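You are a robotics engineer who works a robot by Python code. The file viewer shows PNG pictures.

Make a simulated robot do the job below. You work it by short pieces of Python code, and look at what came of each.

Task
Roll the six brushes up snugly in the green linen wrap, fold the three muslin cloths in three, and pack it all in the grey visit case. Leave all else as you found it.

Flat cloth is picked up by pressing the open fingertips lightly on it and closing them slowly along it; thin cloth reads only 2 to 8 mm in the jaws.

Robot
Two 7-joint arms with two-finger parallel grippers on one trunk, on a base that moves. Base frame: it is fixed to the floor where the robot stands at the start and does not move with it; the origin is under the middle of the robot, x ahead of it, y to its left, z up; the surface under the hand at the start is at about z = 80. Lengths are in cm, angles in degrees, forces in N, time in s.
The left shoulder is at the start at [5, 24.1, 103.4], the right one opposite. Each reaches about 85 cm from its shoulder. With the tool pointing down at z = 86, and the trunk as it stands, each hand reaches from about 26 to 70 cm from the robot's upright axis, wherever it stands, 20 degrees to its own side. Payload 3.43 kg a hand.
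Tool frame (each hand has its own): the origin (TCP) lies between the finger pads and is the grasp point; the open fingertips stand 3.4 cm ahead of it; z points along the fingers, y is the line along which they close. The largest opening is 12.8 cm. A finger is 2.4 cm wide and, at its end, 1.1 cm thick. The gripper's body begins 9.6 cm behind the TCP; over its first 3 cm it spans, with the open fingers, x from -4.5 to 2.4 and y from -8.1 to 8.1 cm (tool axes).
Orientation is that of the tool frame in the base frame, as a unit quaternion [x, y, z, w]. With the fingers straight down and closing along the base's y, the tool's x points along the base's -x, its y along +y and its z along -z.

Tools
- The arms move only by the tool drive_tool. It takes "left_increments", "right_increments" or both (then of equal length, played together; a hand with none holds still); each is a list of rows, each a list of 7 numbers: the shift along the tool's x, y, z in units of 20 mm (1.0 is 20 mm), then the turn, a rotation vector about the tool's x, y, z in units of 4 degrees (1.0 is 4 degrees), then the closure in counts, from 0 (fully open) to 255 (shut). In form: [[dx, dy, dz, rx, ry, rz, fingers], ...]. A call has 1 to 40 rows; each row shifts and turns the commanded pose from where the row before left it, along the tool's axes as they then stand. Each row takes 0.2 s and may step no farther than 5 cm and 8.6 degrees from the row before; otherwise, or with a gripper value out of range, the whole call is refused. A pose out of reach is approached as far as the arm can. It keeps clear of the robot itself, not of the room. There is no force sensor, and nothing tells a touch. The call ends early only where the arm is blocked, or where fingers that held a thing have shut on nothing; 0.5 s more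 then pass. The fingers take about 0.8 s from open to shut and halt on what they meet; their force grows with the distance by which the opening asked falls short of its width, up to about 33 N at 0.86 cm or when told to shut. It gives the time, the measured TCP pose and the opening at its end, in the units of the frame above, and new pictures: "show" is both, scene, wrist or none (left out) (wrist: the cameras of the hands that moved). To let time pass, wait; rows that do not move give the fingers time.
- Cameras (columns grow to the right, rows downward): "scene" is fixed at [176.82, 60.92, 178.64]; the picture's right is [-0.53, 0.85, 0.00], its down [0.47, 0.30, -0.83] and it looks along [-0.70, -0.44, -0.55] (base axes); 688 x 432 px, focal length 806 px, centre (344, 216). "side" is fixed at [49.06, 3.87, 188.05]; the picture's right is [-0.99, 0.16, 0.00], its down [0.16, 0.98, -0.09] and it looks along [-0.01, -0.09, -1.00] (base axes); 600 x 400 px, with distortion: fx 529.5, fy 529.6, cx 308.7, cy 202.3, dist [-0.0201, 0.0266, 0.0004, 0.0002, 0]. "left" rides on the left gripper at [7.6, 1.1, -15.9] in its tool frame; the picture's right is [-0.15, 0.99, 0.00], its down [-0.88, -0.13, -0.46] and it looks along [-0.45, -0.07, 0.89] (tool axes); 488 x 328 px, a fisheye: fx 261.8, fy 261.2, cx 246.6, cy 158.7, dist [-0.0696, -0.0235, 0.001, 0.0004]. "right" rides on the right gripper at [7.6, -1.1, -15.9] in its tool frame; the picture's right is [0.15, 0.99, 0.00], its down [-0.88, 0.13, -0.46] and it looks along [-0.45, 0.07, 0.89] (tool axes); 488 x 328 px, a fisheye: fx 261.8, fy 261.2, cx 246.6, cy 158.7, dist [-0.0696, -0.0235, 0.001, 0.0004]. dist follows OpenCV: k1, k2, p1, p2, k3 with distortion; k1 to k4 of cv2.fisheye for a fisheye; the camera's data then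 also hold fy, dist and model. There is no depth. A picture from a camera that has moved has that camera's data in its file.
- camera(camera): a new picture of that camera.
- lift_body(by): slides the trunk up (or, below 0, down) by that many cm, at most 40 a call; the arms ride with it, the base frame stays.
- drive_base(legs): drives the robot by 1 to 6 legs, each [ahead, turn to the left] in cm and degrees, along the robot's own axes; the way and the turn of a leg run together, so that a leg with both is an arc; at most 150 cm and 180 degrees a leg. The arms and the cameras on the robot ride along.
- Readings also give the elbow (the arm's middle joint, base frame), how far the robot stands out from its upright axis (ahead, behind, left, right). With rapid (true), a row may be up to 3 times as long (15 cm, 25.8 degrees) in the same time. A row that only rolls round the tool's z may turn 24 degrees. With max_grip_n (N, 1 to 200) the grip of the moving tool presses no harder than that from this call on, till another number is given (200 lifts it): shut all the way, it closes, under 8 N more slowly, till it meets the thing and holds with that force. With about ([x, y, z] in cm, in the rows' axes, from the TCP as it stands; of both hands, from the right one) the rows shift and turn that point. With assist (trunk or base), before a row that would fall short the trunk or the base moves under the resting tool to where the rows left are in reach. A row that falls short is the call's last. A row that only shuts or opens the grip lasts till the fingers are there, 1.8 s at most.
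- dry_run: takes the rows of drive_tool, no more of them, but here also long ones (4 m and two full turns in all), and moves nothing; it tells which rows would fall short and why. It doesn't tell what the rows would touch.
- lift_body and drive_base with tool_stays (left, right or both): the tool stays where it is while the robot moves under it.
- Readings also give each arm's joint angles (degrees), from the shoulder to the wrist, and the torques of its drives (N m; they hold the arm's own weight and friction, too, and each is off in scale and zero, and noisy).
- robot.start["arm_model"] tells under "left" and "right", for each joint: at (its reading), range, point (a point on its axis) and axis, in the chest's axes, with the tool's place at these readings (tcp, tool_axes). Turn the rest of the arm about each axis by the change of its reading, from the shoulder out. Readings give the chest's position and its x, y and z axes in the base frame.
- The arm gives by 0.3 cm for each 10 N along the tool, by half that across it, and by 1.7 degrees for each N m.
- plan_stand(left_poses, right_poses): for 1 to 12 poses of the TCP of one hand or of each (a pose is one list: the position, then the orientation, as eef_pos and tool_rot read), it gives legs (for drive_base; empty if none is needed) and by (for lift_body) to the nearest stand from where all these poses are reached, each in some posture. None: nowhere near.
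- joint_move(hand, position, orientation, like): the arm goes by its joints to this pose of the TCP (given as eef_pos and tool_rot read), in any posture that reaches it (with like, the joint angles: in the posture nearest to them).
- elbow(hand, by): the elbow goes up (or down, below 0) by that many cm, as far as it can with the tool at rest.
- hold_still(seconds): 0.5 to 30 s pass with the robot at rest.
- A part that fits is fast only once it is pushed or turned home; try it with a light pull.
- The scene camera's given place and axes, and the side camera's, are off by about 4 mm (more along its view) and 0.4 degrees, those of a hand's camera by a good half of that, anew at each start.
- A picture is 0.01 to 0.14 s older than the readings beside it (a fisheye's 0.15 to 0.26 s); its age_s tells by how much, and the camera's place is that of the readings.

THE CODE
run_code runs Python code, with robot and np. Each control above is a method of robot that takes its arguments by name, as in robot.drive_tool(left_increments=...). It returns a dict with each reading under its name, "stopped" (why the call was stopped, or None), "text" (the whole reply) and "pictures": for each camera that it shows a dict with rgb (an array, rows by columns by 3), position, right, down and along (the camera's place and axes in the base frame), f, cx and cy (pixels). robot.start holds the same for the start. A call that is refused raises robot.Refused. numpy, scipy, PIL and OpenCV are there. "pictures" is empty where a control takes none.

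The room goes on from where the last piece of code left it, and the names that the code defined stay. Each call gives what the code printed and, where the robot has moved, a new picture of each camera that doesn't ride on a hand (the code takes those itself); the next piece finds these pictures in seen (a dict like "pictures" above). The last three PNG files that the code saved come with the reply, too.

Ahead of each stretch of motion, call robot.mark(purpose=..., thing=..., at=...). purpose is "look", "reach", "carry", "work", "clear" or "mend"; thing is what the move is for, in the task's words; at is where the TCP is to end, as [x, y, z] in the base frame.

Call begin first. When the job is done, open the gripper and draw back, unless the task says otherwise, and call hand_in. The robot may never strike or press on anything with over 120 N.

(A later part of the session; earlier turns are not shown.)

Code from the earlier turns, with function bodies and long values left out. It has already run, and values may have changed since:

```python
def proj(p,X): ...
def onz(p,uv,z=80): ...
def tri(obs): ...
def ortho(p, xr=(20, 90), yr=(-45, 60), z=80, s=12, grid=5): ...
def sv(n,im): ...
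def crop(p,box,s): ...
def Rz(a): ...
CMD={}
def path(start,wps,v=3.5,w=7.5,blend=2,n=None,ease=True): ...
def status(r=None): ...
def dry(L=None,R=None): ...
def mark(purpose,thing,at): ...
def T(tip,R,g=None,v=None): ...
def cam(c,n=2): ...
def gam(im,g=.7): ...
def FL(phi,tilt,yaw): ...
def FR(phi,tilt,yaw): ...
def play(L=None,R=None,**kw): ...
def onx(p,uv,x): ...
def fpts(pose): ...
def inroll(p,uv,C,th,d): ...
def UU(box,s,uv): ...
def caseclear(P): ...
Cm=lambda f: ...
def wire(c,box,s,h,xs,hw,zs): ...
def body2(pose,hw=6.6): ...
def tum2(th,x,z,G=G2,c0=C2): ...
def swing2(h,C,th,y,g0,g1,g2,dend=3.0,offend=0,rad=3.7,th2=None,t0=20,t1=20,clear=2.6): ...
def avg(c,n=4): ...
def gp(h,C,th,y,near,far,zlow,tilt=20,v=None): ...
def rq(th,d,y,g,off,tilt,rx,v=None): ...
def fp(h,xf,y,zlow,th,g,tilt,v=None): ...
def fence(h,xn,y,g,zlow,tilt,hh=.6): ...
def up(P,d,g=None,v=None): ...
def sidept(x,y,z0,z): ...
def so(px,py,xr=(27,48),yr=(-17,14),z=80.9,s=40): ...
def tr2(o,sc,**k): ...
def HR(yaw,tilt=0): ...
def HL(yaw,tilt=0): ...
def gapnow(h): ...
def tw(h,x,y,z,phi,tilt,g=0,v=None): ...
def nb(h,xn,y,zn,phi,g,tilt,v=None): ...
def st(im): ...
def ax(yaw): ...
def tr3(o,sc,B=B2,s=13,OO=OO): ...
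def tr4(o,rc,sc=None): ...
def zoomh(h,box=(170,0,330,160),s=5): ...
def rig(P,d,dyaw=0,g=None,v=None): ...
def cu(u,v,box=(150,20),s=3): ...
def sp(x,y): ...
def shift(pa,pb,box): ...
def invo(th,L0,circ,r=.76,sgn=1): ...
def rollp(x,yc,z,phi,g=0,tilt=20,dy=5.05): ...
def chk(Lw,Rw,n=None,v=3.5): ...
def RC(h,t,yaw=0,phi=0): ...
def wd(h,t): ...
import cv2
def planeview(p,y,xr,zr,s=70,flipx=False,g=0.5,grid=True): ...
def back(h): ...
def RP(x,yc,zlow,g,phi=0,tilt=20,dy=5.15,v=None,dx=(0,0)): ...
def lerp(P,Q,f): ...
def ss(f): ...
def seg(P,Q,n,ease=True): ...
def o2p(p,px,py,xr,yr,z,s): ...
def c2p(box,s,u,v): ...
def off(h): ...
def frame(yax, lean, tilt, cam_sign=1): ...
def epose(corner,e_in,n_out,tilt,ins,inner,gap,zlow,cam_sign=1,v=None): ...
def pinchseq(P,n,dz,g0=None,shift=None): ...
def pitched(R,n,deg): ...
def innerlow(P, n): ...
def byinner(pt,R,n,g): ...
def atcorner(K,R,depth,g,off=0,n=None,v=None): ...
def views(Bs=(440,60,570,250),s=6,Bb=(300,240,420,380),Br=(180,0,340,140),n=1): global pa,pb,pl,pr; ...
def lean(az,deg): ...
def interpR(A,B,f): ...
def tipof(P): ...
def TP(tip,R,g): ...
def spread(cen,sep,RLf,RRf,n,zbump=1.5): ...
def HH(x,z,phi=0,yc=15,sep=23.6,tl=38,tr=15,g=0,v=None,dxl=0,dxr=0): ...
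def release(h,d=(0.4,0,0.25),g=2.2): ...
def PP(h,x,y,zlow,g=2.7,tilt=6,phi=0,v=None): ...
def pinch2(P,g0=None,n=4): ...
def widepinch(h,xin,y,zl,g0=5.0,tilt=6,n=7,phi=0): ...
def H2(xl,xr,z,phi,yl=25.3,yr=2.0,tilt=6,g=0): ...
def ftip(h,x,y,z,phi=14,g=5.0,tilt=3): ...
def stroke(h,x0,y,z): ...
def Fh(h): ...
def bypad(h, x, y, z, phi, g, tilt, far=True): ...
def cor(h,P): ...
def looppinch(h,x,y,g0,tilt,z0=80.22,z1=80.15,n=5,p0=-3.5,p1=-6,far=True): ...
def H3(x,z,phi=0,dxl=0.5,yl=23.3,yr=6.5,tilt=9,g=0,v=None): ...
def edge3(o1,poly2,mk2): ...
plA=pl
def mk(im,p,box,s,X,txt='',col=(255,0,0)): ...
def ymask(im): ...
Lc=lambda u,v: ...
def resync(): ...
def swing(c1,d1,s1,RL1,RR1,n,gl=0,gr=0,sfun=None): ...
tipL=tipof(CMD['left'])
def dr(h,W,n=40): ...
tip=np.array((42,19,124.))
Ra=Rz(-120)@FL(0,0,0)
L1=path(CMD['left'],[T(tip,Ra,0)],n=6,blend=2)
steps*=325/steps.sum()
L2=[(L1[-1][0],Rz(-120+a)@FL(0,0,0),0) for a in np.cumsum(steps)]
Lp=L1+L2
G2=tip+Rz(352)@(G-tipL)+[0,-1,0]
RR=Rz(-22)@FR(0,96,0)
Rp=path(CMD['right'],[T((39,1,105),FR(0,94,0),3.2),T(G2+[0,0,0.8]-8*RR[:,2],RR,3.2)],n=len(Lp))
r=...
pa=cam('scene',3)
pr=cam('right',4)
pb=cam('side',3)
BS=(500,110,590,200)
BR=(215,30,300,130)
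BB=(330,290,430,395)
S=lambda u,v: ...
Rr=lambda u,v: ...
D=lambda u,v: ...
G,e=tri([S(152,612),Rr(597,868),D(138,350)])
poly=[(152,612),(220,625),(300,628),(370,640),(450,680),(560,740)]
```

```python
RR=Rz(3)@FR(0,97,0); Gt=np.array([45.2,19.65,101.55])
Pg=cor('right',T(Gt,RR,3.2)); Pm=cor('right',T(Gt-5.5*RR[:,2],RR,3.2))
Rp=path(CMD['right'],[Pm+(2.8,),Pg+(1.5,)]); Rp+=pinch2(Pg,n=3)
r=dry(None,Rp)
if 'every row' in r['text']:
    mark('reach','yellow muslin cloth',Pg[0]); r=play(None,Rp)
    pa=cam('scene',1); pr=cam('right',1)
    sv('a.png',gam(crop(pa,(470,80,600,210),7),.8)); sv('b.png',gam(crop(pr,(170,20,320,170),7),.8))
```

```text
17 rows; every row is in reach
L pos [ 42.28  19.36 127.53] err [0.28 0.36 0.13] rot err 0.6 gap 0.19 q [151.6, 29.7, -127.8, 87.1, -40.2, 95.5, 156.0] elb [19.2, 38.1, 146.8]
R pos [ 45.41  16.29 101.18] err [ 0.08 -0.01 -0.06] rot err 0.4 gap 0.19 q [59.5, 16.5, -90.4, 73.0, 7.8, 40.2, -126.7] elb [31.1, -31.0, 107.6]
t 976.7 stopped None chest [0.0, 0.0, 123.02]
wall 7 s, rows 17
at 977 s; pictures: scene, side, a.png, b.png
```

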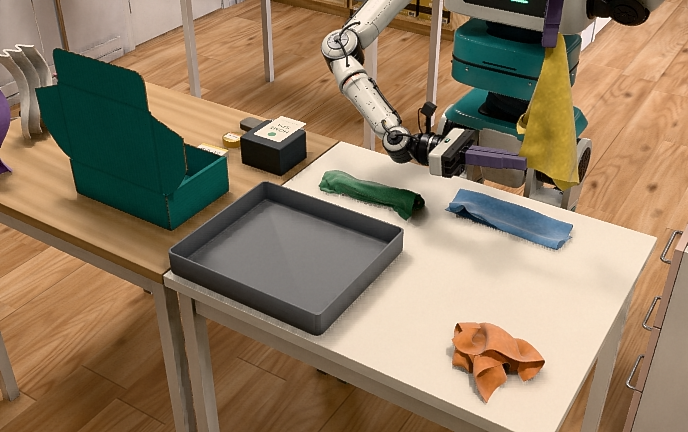

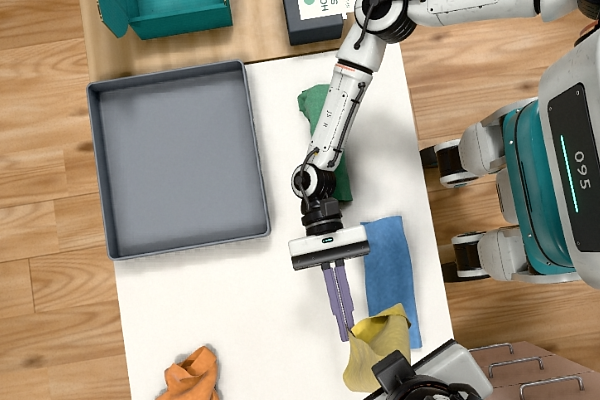

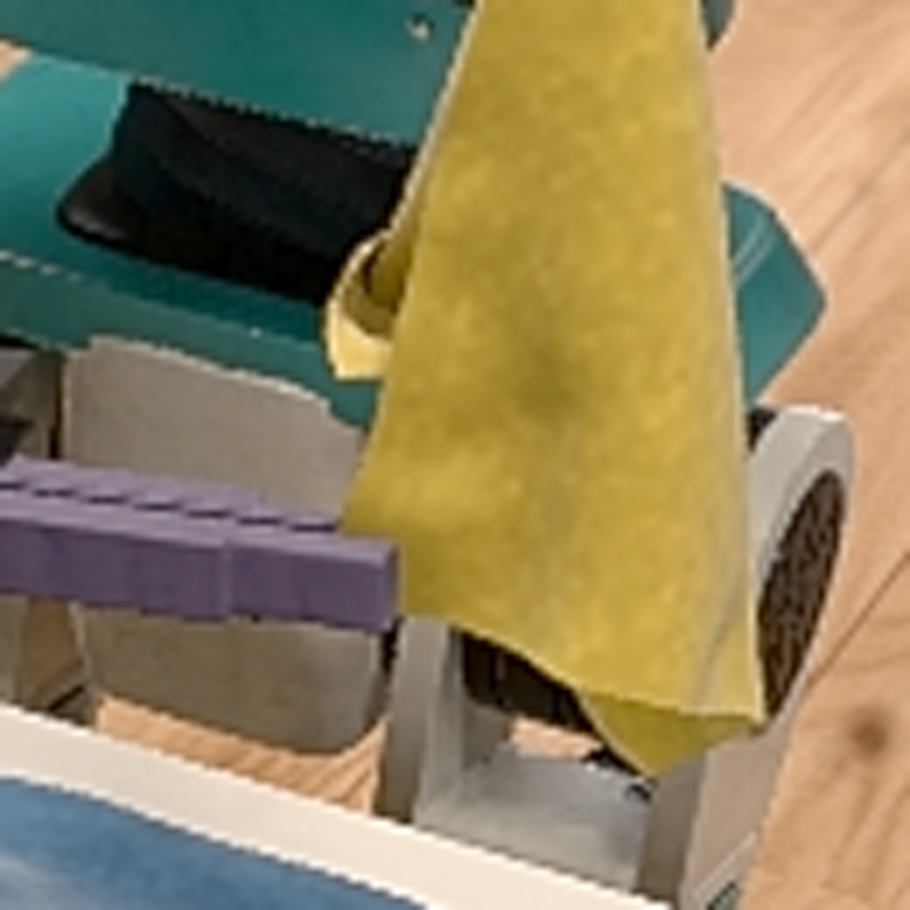

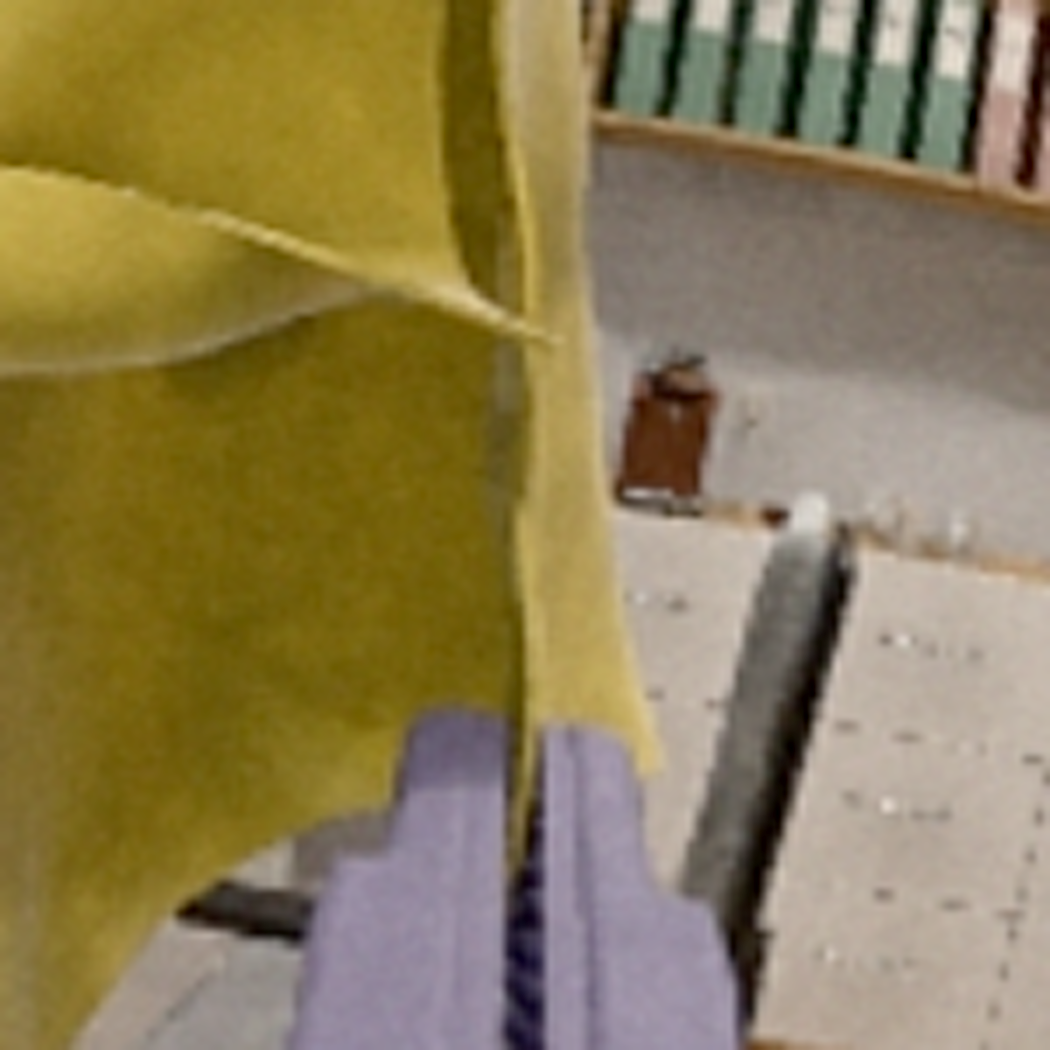

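```python
print('chair base',onz(plA,(1200/2.6,310/2.6),8),'seat edge',onz(plA,(1185/2.6,410/2.6),48))
Lp,Rp=swing((46,17,124),(0,1,0),21.9,FL(0,68,180),FR(0,22,0),20,sfun=lambda f:f+4*np.sin(np.pi*f)**0.7*(1.5/0.85)/4)
print([round(np.linalg.norm(tipof(a)-tipof(b)),1) for a,b in zip(Lp,Rp)])
r=dry(Lp,Rp)
```

```text
chair base [ 38.78 149.64   8.  ] seat edge [ 55.08 113.73  48.  ]
[np.float64(22.4), np.float64(22.2), np.float64(22.0), np.float64(21.8), np.float64(21.6), np.float64(21.5), np.float64(21.3), np.float64(21.2), np.float64(21.1), np.float64(21.0), np.float64(21.0), np.float64(21.0), np.float64(21.1), np.float64(21.1), np.float64(21.2), np.float64(21.3), np.float64(21.5), np.float64(21.6), np.float64(21.7), np.float64(21.9)]
20 rows; every row is in reach
at 977 s; pictures: scene, side
```

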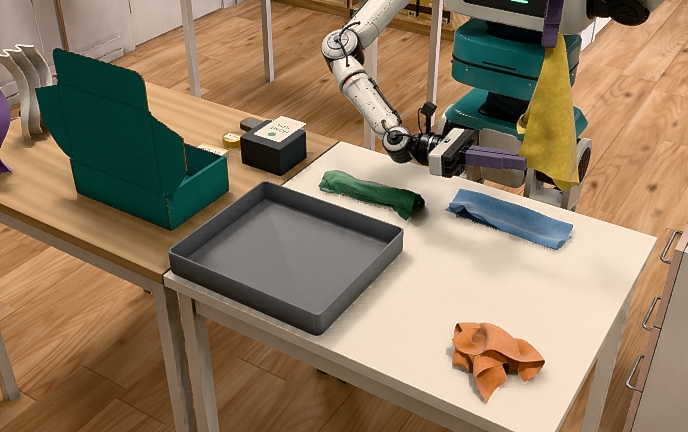

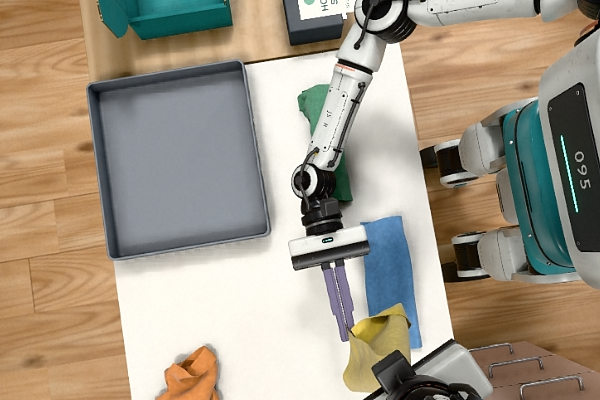

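```python
mark('work','yellow muslin cloth',Lp[-1][0]); r=play(Lp,Rp)
pa=cam('scene',1); pl=cam('left',1); pr=cam('right',1)
sv('a.png',gam(crop(pa,(420,0,640,230),5),.8)); sv('b.png',np.vstack([cv2.resize(p['rgb'],None,fx=2,fy=2,interpolation=cv2.INTER_CUBIC) for p in (pl,pr)]))
```

```text
L pos [ 46.33  31.49 125.38] err [0.33 0.39 0.11] rot err 0.3 gap 0.19 q [122.0, 67.9, -114.6, 71.1, -12.7, 92.1, 98.8] elb [16.8, 52.1, 129.3]
R pos [ 45.97   4.68 127.08] err [-0.03 -0.1  -0.07] rot err 0.3 gap 0.19 q [143.2, 5.1, -125.8, 69.4, -16.4, 74.4, -45.8] elb [24.5, -25.2, 147.1]
t 981.2 stopped None chest [-0.01, 0.0, 122.93]
wall 11 s, rows 20
at 982 s; pictures: scene, side, a.png, b.png
```

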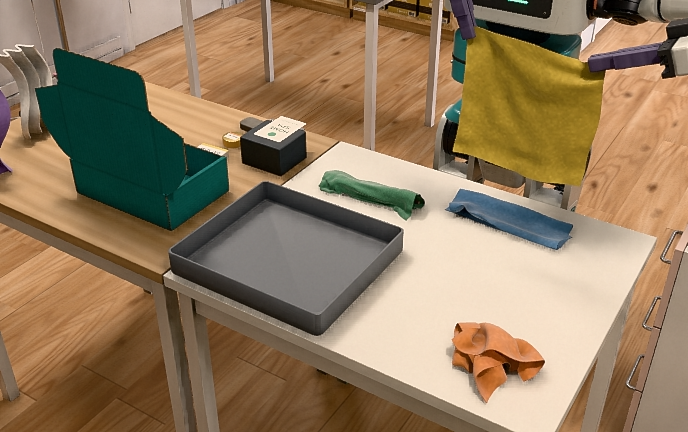

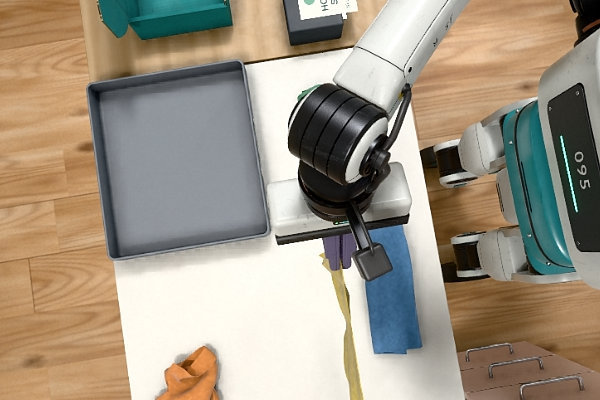

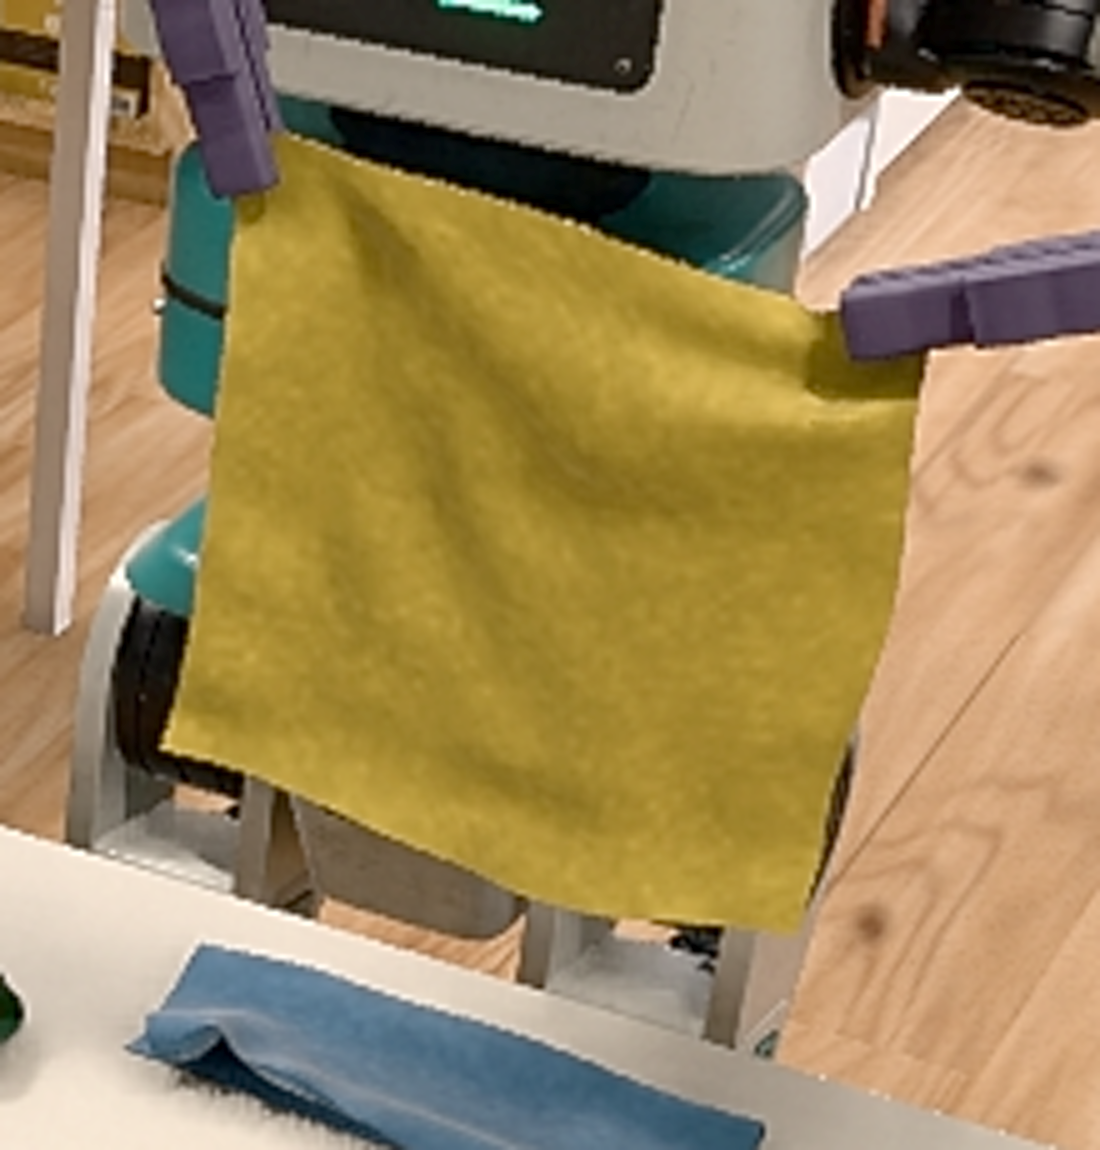

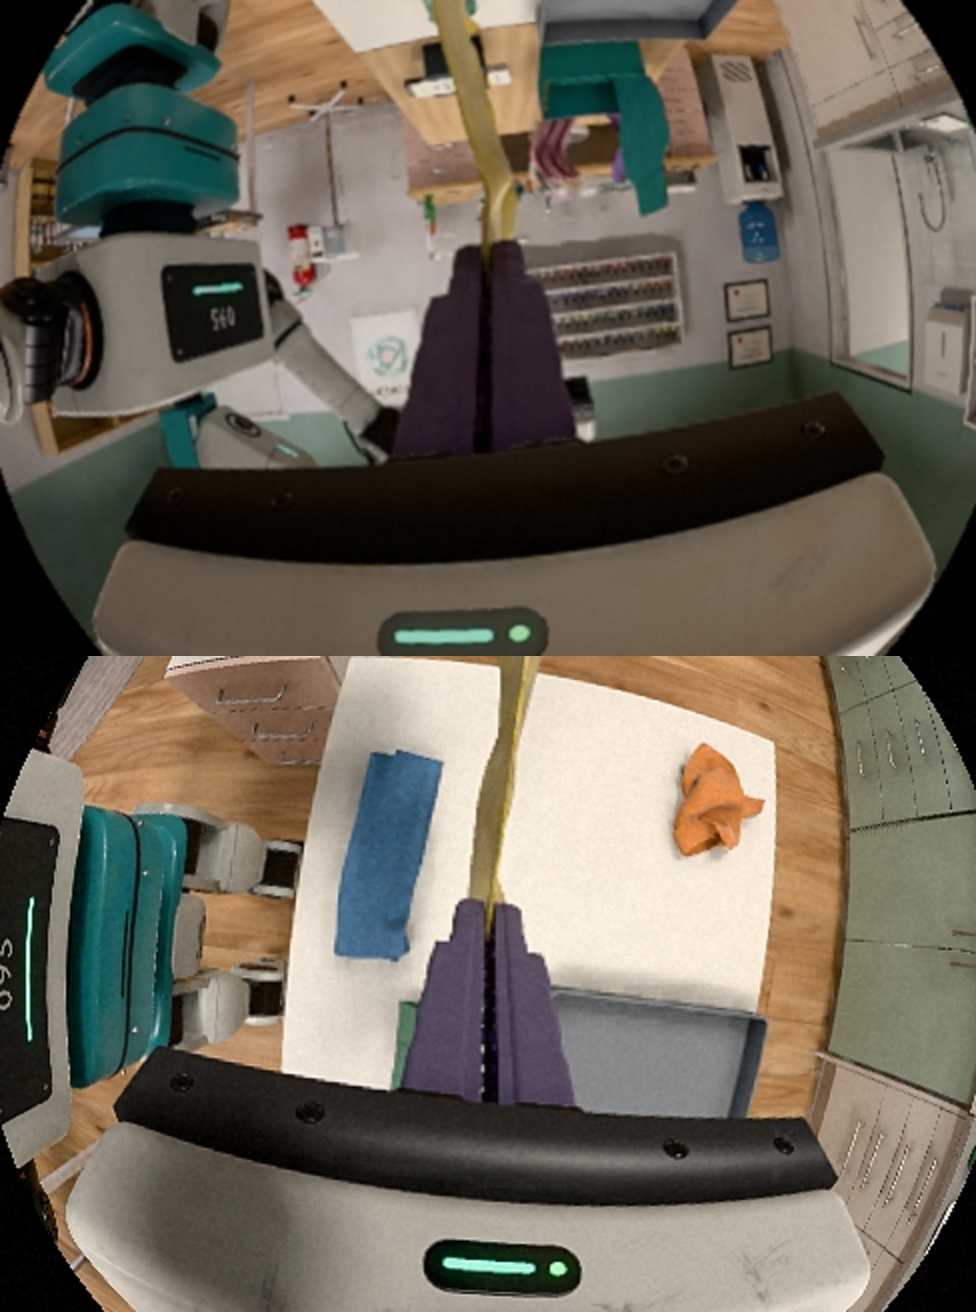

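```python
mark('carry','yellow muslin cloth',CMD['left'][0]-[0,0,15])
r=robot.lift_body(by=-15); ST=r; resync(); status()
robot.hold_still(seconds=1)
pa=cam('scene',2); pb=cam('side',2); pr=cam('right',2)
BS=(430,70,620,280); sv('a.png',gam(crop(pa,BS,5),.8))
print(tipof(CMD['left']),tipof(CMD['right']))
```

```text
L pos [ 46.38  31.42 110.5 ] err [0.16 0.27 0.03] rot err 0.0 gap 0.19 q [123.2, 67.5, -116.3, 71.0, -12.0, 92.1, 98.4] elb [16.8, 52.1, 114.6]
R pos [ 45.98   4.73 112.15] err [ 0.05 -0.02 -0.1 ] rot err 0.0 gap 0.19 q [143.2, 5.0, -125.8, 69.3, -16.3, 74.4, -45.9] elb [24.5, -25.2, 132.1]
t 984.0 stopped None chest [-0.0, -0.0, 107.96]
[ 46.21  28.   109.19] [ 45.94   6.03 109.1 ]
at 985 s; pictures: scene, side, a.png
```

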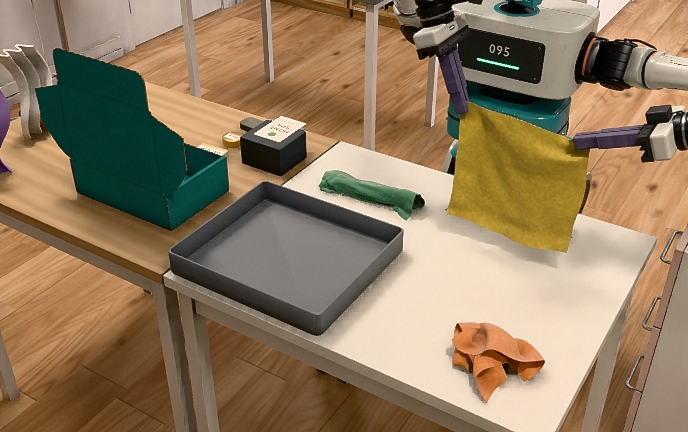

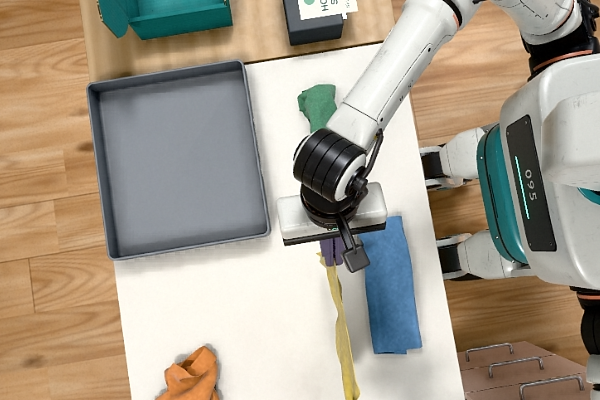

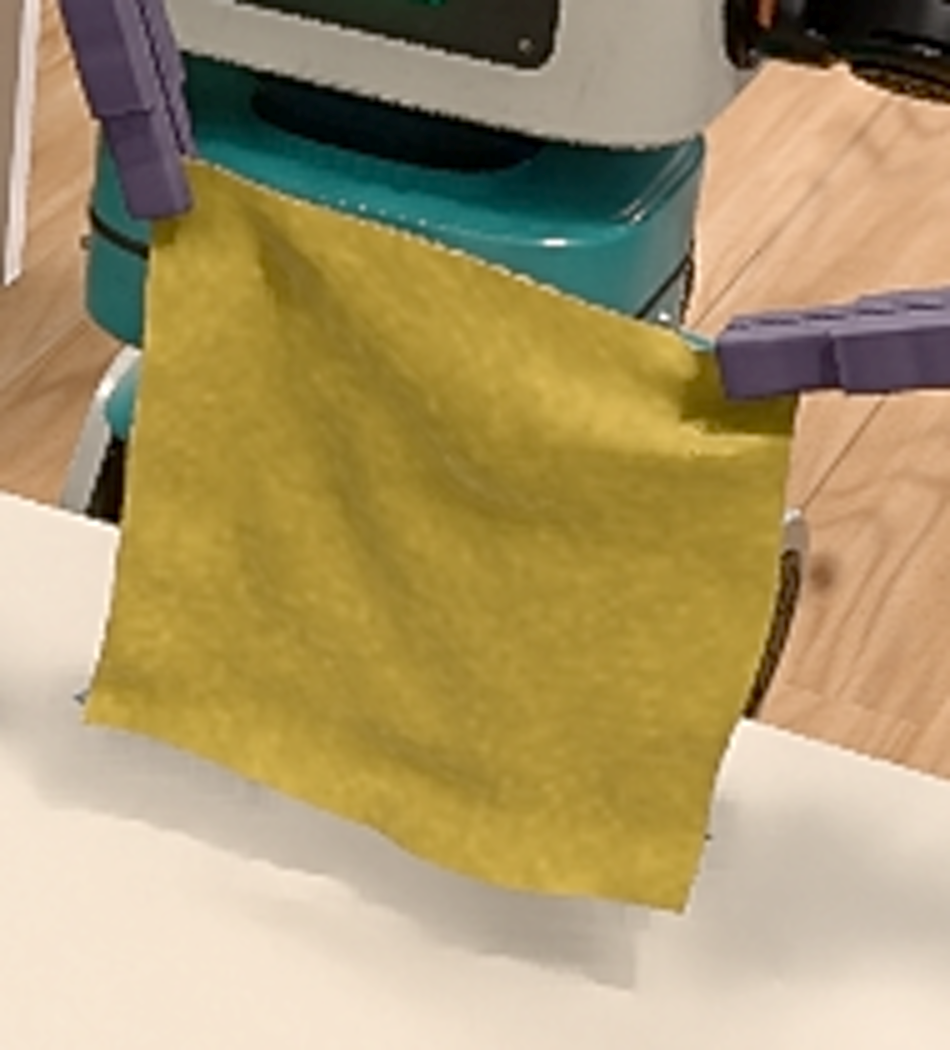

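```python
pl=cam('left',2)
BB=(305,235,375,400); sv('b.png',crop(pb,BB,7))
sv('c.png',np.vstack([cv2.resize(p['rgb'][:170,120:380],None,fx=3.5,fy=3.5,interpolation=cv2.INTER_CUBIC) for p in (pl,pr)]))
for uv in [(83,722),(380,835),(683,912)]:
    print([onx(pa,c2p(BS,5,*uv),x) for x in (46,47,48)])
print(onz(pa,c2p(BS,5,633,990),80))
```

```text
[array([46.  ,  4.39, 84.69]), array([47.  ,  4.82, 85.4 ]), array([48.  ,  5.25, 86.12])]
[array([46.  , 17.86, 83.93]), array([47.  , 18.19, 84.65]), array([48.  , 18.52, 85.37])]
[array([46.  , 30.45, 84.97]), array([47.  , 30.69, 85.68]), array([48.  , 30.92, 86.39])]
[45.24 28.91 80.  ]
at 985 s; pictures: b.png, c.png
```

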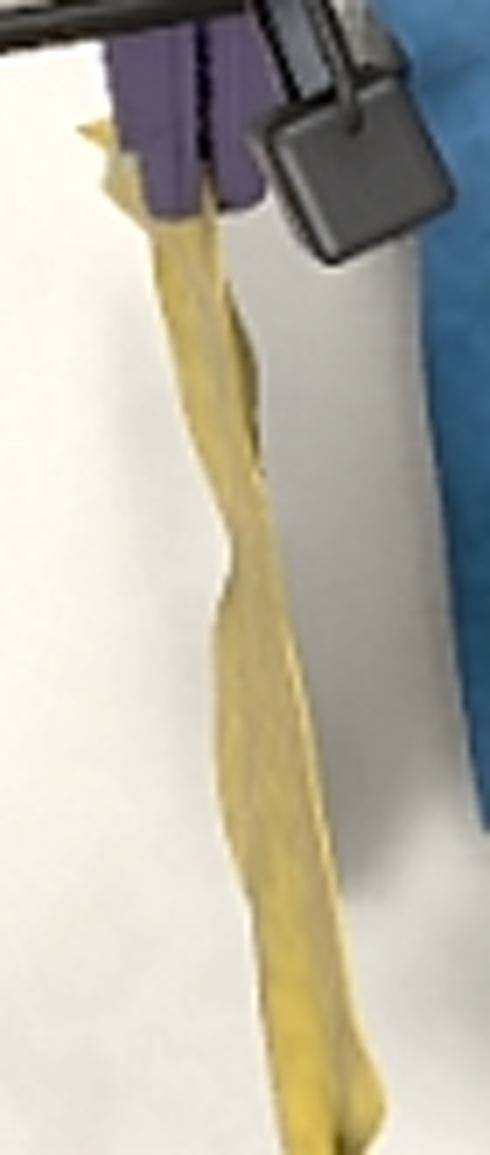

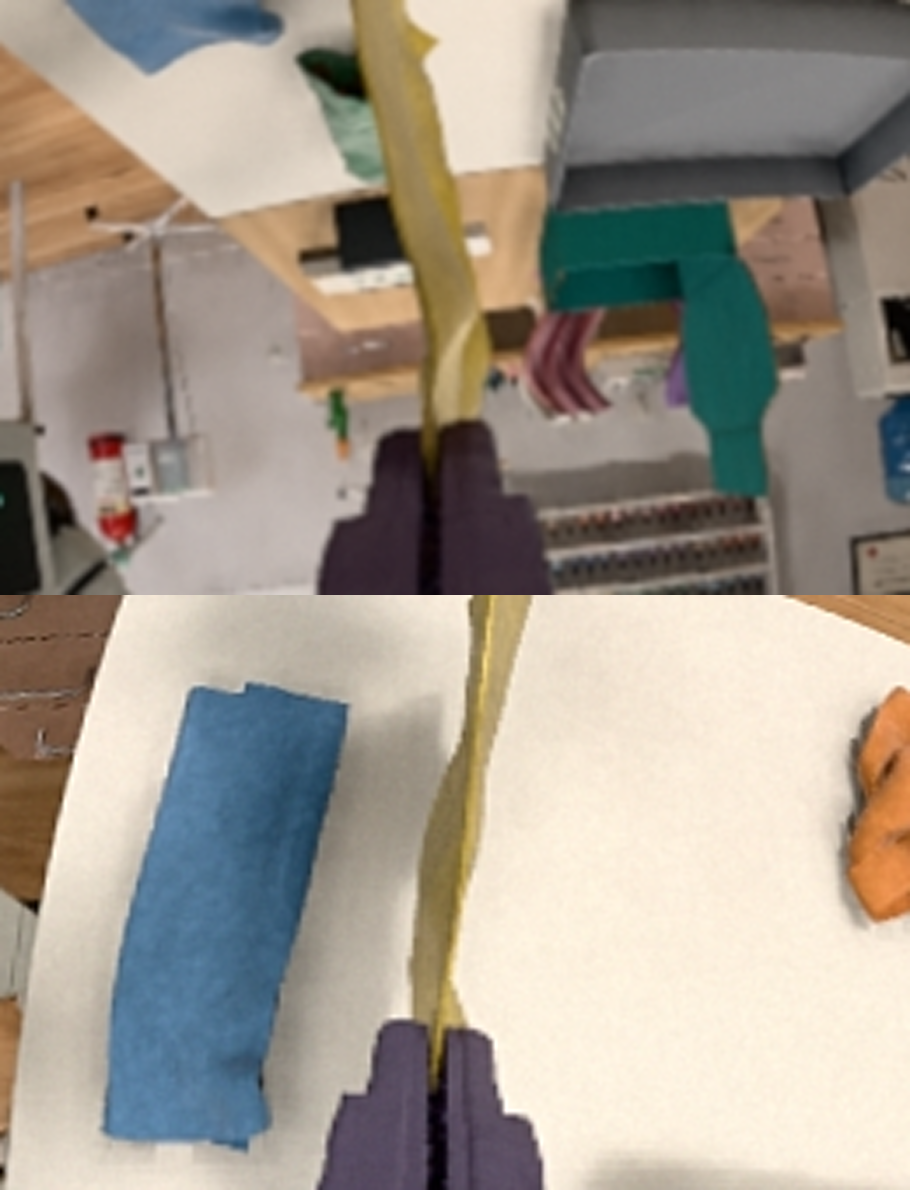

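```python
def HY(x,z,phi=0,th=None,yc=15.8,sep=22.1,g=0,v=None,dxl=0):
    th=-phi*35/45 if th is None else th
    return (cor('left',T((x+dxl,yc+sep/2+0.15,z),FL(0,68,180)@Rz(th),g))+((v,) if v else ()), cor('right',T((x,yc-sep/2,z),FR(phi,22,0),g))+((v,) if v else ()))
def both(W,v=2,blend=2,n=None,w=7.5):
    Lw=[a for a,b in W]; Rw=[b for a,b in W]
    n=n or max(len(path(CMD['left'],Lw,v=v,blend=blend,w=w)),len(path(CMD['right'],Rw,v=v,blend=blend,w=w)))
    return path(CMD['left'],Lw,v=v,blend=blend,n=n,w=w),path(CMD['right'],Rw,v=v,blend=blend,n=n,w=w)
W1=[HY(41,107.6,v=0.8),HY(42.3,104.8,v=0.8),HY(45.2,102.9,v=1.0),HY(50.8,96.6,v=1.5)]
W2=[HY(56.3,90),HY(56.6,87,-12),HY(55.8,84.2,-32),HY(53.5,82.6,-45)]
Lp,Rp=both(W1+W2,blend=3); r=dry(Lp,Rp)
P=W2[-1][0]; b=body2(P,8.1); print(b[b[:,1]<44][:,2].min(), P[0]+P[1]@[7.6,1.1,-15.9], fpts(P)[:,2].min(), body2(W2[-1][1])[:,2].min(), caseclear(Rp))
Lp,Rp=both(W1,blend=3); print(len(Lp))
```

```text
33 rows; every row is in reach
81.30940722437491 [58.6  46.72 84.61] 81.07360264786072 85.8674232843378 10.11
24
at 985 s; pictures: scene, side
```

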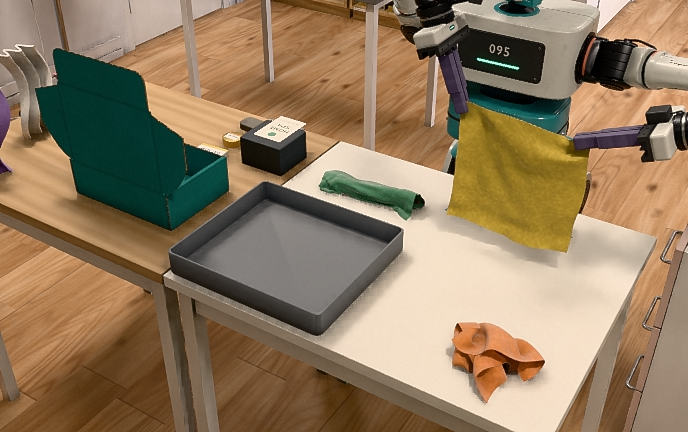

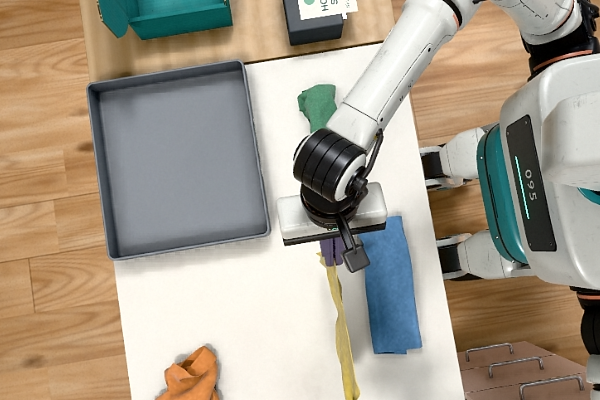

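```python
mark('work','yellow muslin cloth',Lp[-1][0]); r=play(Lp,Rp)
OY=dict(xr=(36,66),yr=(-2,34),z=80.3,s=30,grid=1)
pa=cam('scene',1); pb=cam('side',2); pl=cam('left',1)
sv('a.png',gam(crop(pa,(410,130,620,300),5),.9)); sv('b.png',ortho(pb,**OY)); sv('c.png',cv2.resize(pl['rgb'],None,fx=2,fy=2,interpolation=cv2.INTER_CUBIC))
```

```text
L pos [50.8  30.15 97.83] err [ 0.16  0.27 -0.01] rot err 0.3 gap 0.19 q [106.6, 60.8, -120.3, 64.8, -7.7, 85.6, 80.2] elb [21.2, 50.3, 111.8]
R pos [50.78  3.43 99.62] err [ 0.03 -0.07 -0.23] rot err 0.3 gap 0.19 q [129.4, 6.8, -128.0, 73.5, -25.4, 61.8, -48.5] elb [29.7, -26.2, 126.7]
t 990.3 stopped None chest [-0.0, -0.0, 107.98]
wall 16 s, rows 24
at 991 s; pictures: scene, side, a.png, b.png, c.png
```

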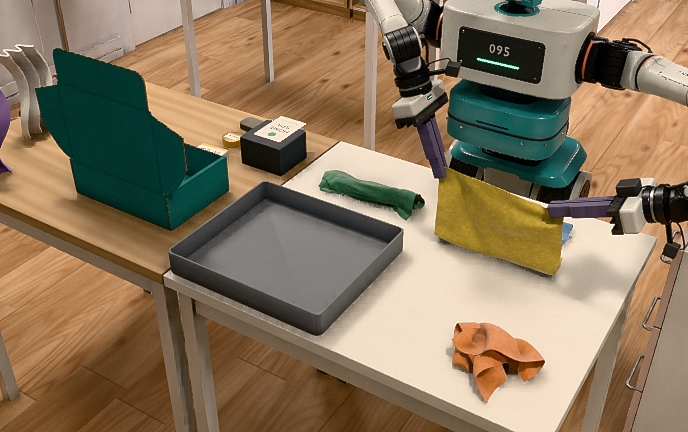

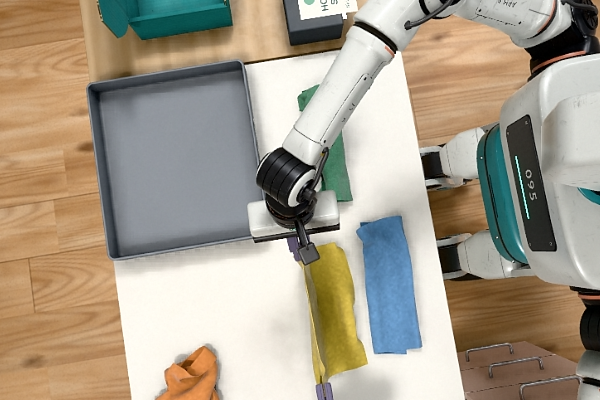

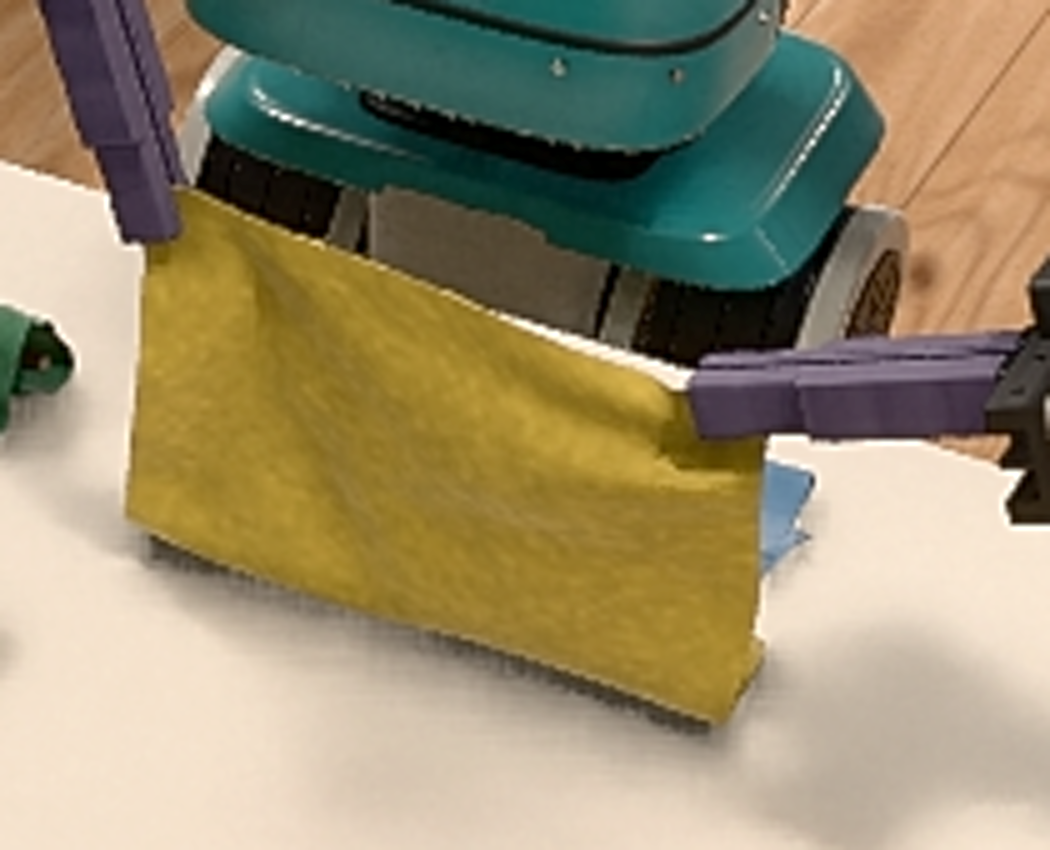

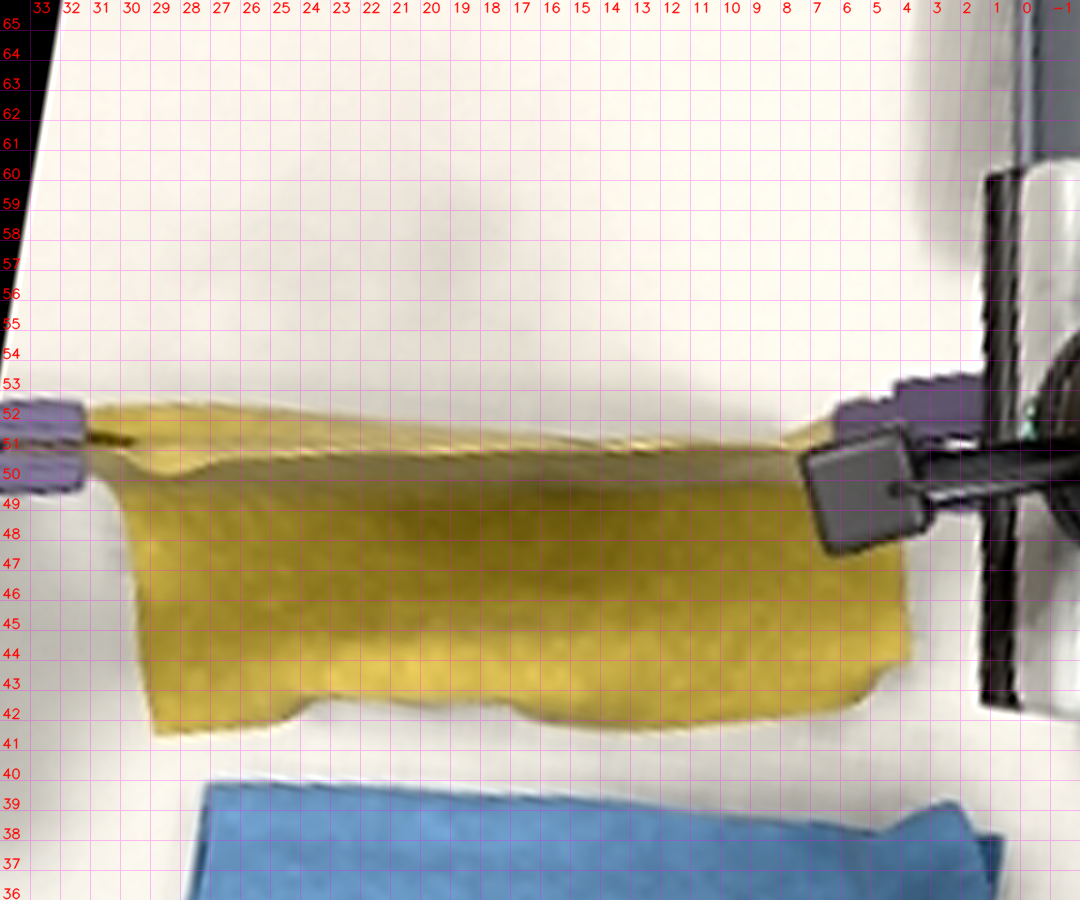

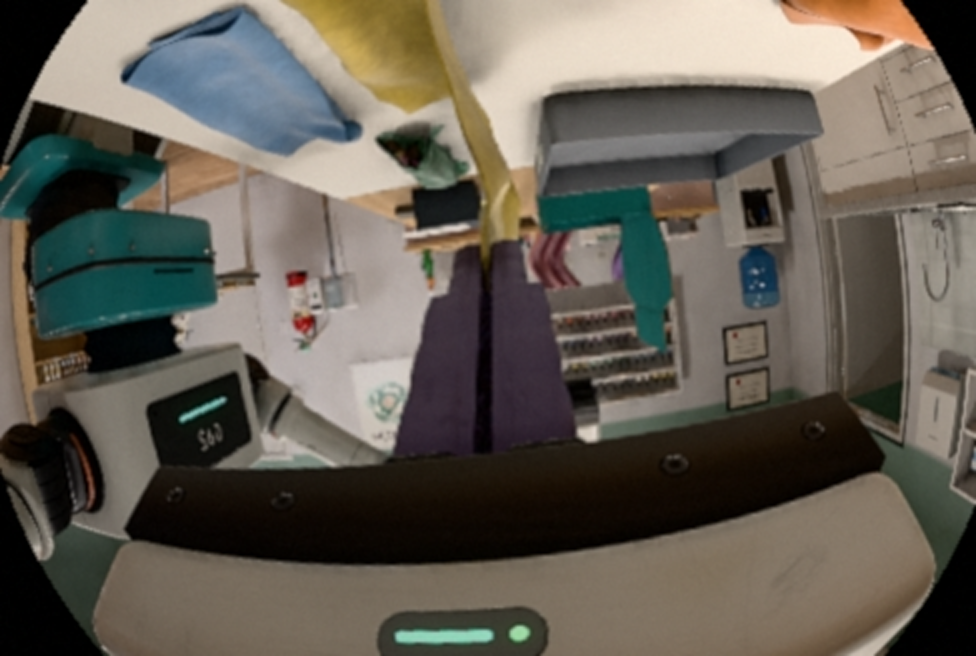

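```python
pl=avg('left',4); pr=avg('right',4)
sv('a.png',gam(crop(pl,(130,0,260,90),9),.8)); 
u=proj(pr,np.array([44,8,80.5])); print(u)
sv('b.png',gam(crop(pr,(120,0,260,170),7),.9))
```

```text
[193.95 106.98]
at 991 s; pictures: a.png, b.png
```

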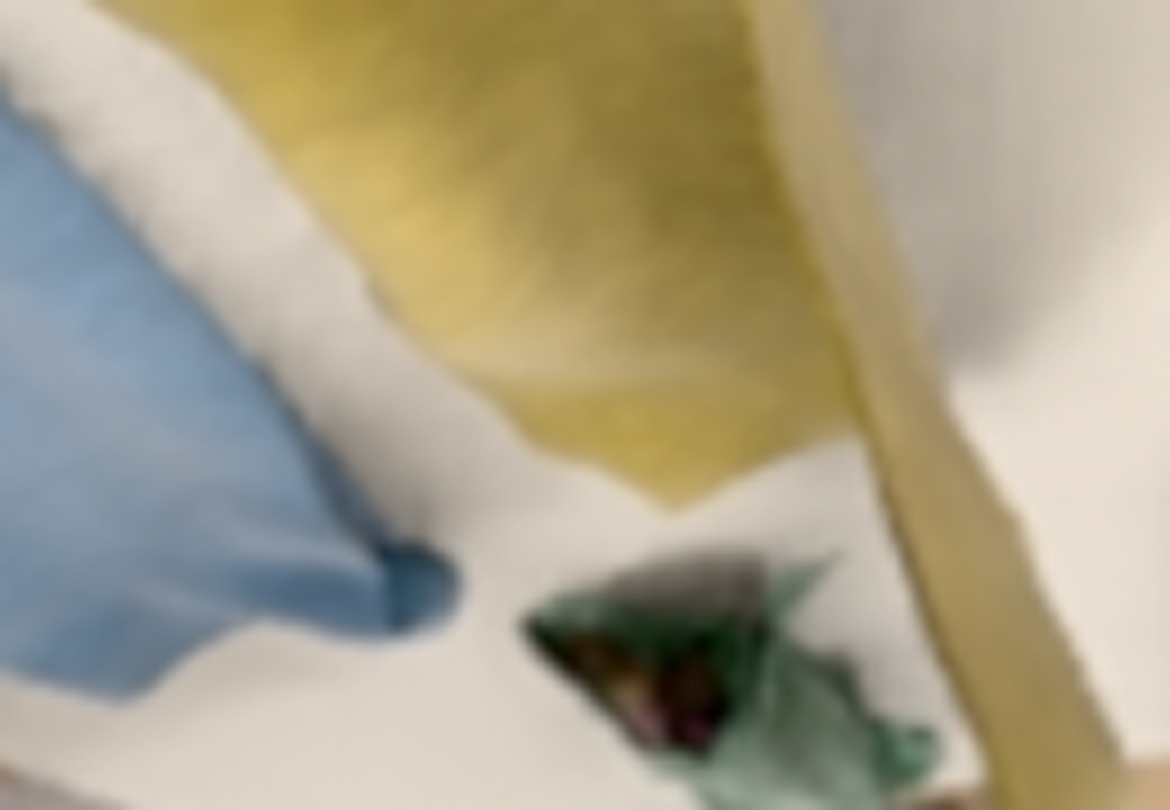

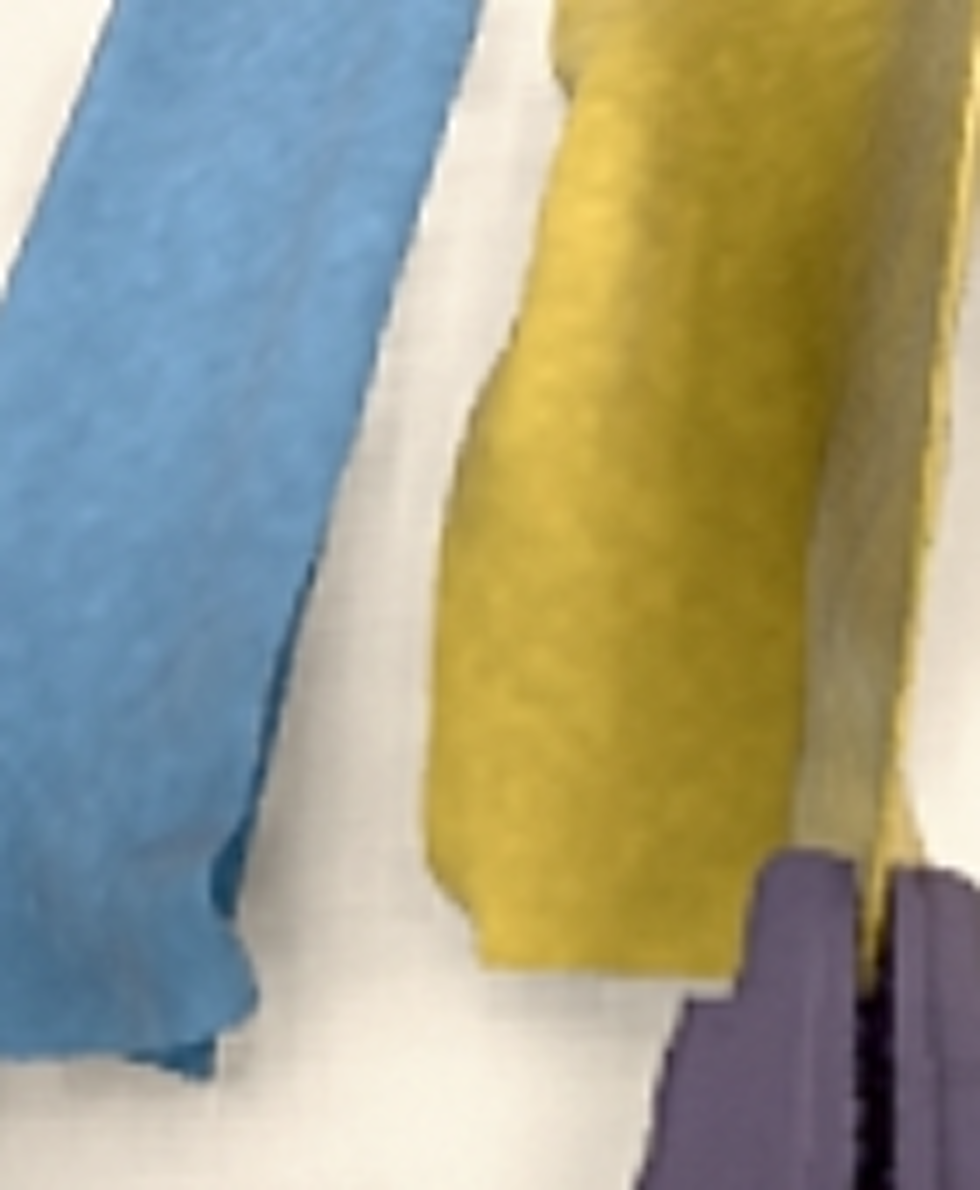

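```python
yc=16.7
W2=[HY(56.7,90,yc=yc,v=1.6),HY(57.0,87,-12,yc=yc,v=1.3),HY(56.2,84.2,-32,yc=yc,v=1.0),HY(53.9,82.6,-45,yc=yc,v=1.0)]
Lp,Rp=both(W2,blend=2); r=dry(Lp,Rp)
if 'every row' in r['text']:
    mark('work','yellow muslin cloth',Lp[-1][0]); r=play(Lp,Rp)
    pa=cam('scene',1); pb=cam('side',2); pl=cam('left',1)
    sv('a.png',gam(crop(pa,(400,180,620,330),5),.9)); sv('b.png',ortho(pb,**OY))
```

```text
18 rows; every row is in reach
L pos [53.91 31.16 83.78] err [ 0.17  0.38 -0.06] rot err 0.2 gap 0.19 q [80.7, 47.1, -112.7, 38.3, -4.6, 91.7, 29.5] elb [27.0, 45.6, 103.6]
R pos [51.65  4.39 84.82] err [ 0.03 -0.01 -0.11] rot err 0.2 gap 0.19 q [113.9, 9.2, -129.9, 111.4, -145.3, 44.0, 39.9] elb [33.7, -27.5, 119.4]
t 995.0 stopped None chest [-0.0, -0.0, 108.01]
wall 13 s, rows 18
at 995 s; pictures: scene, side, a.png, b.png
```

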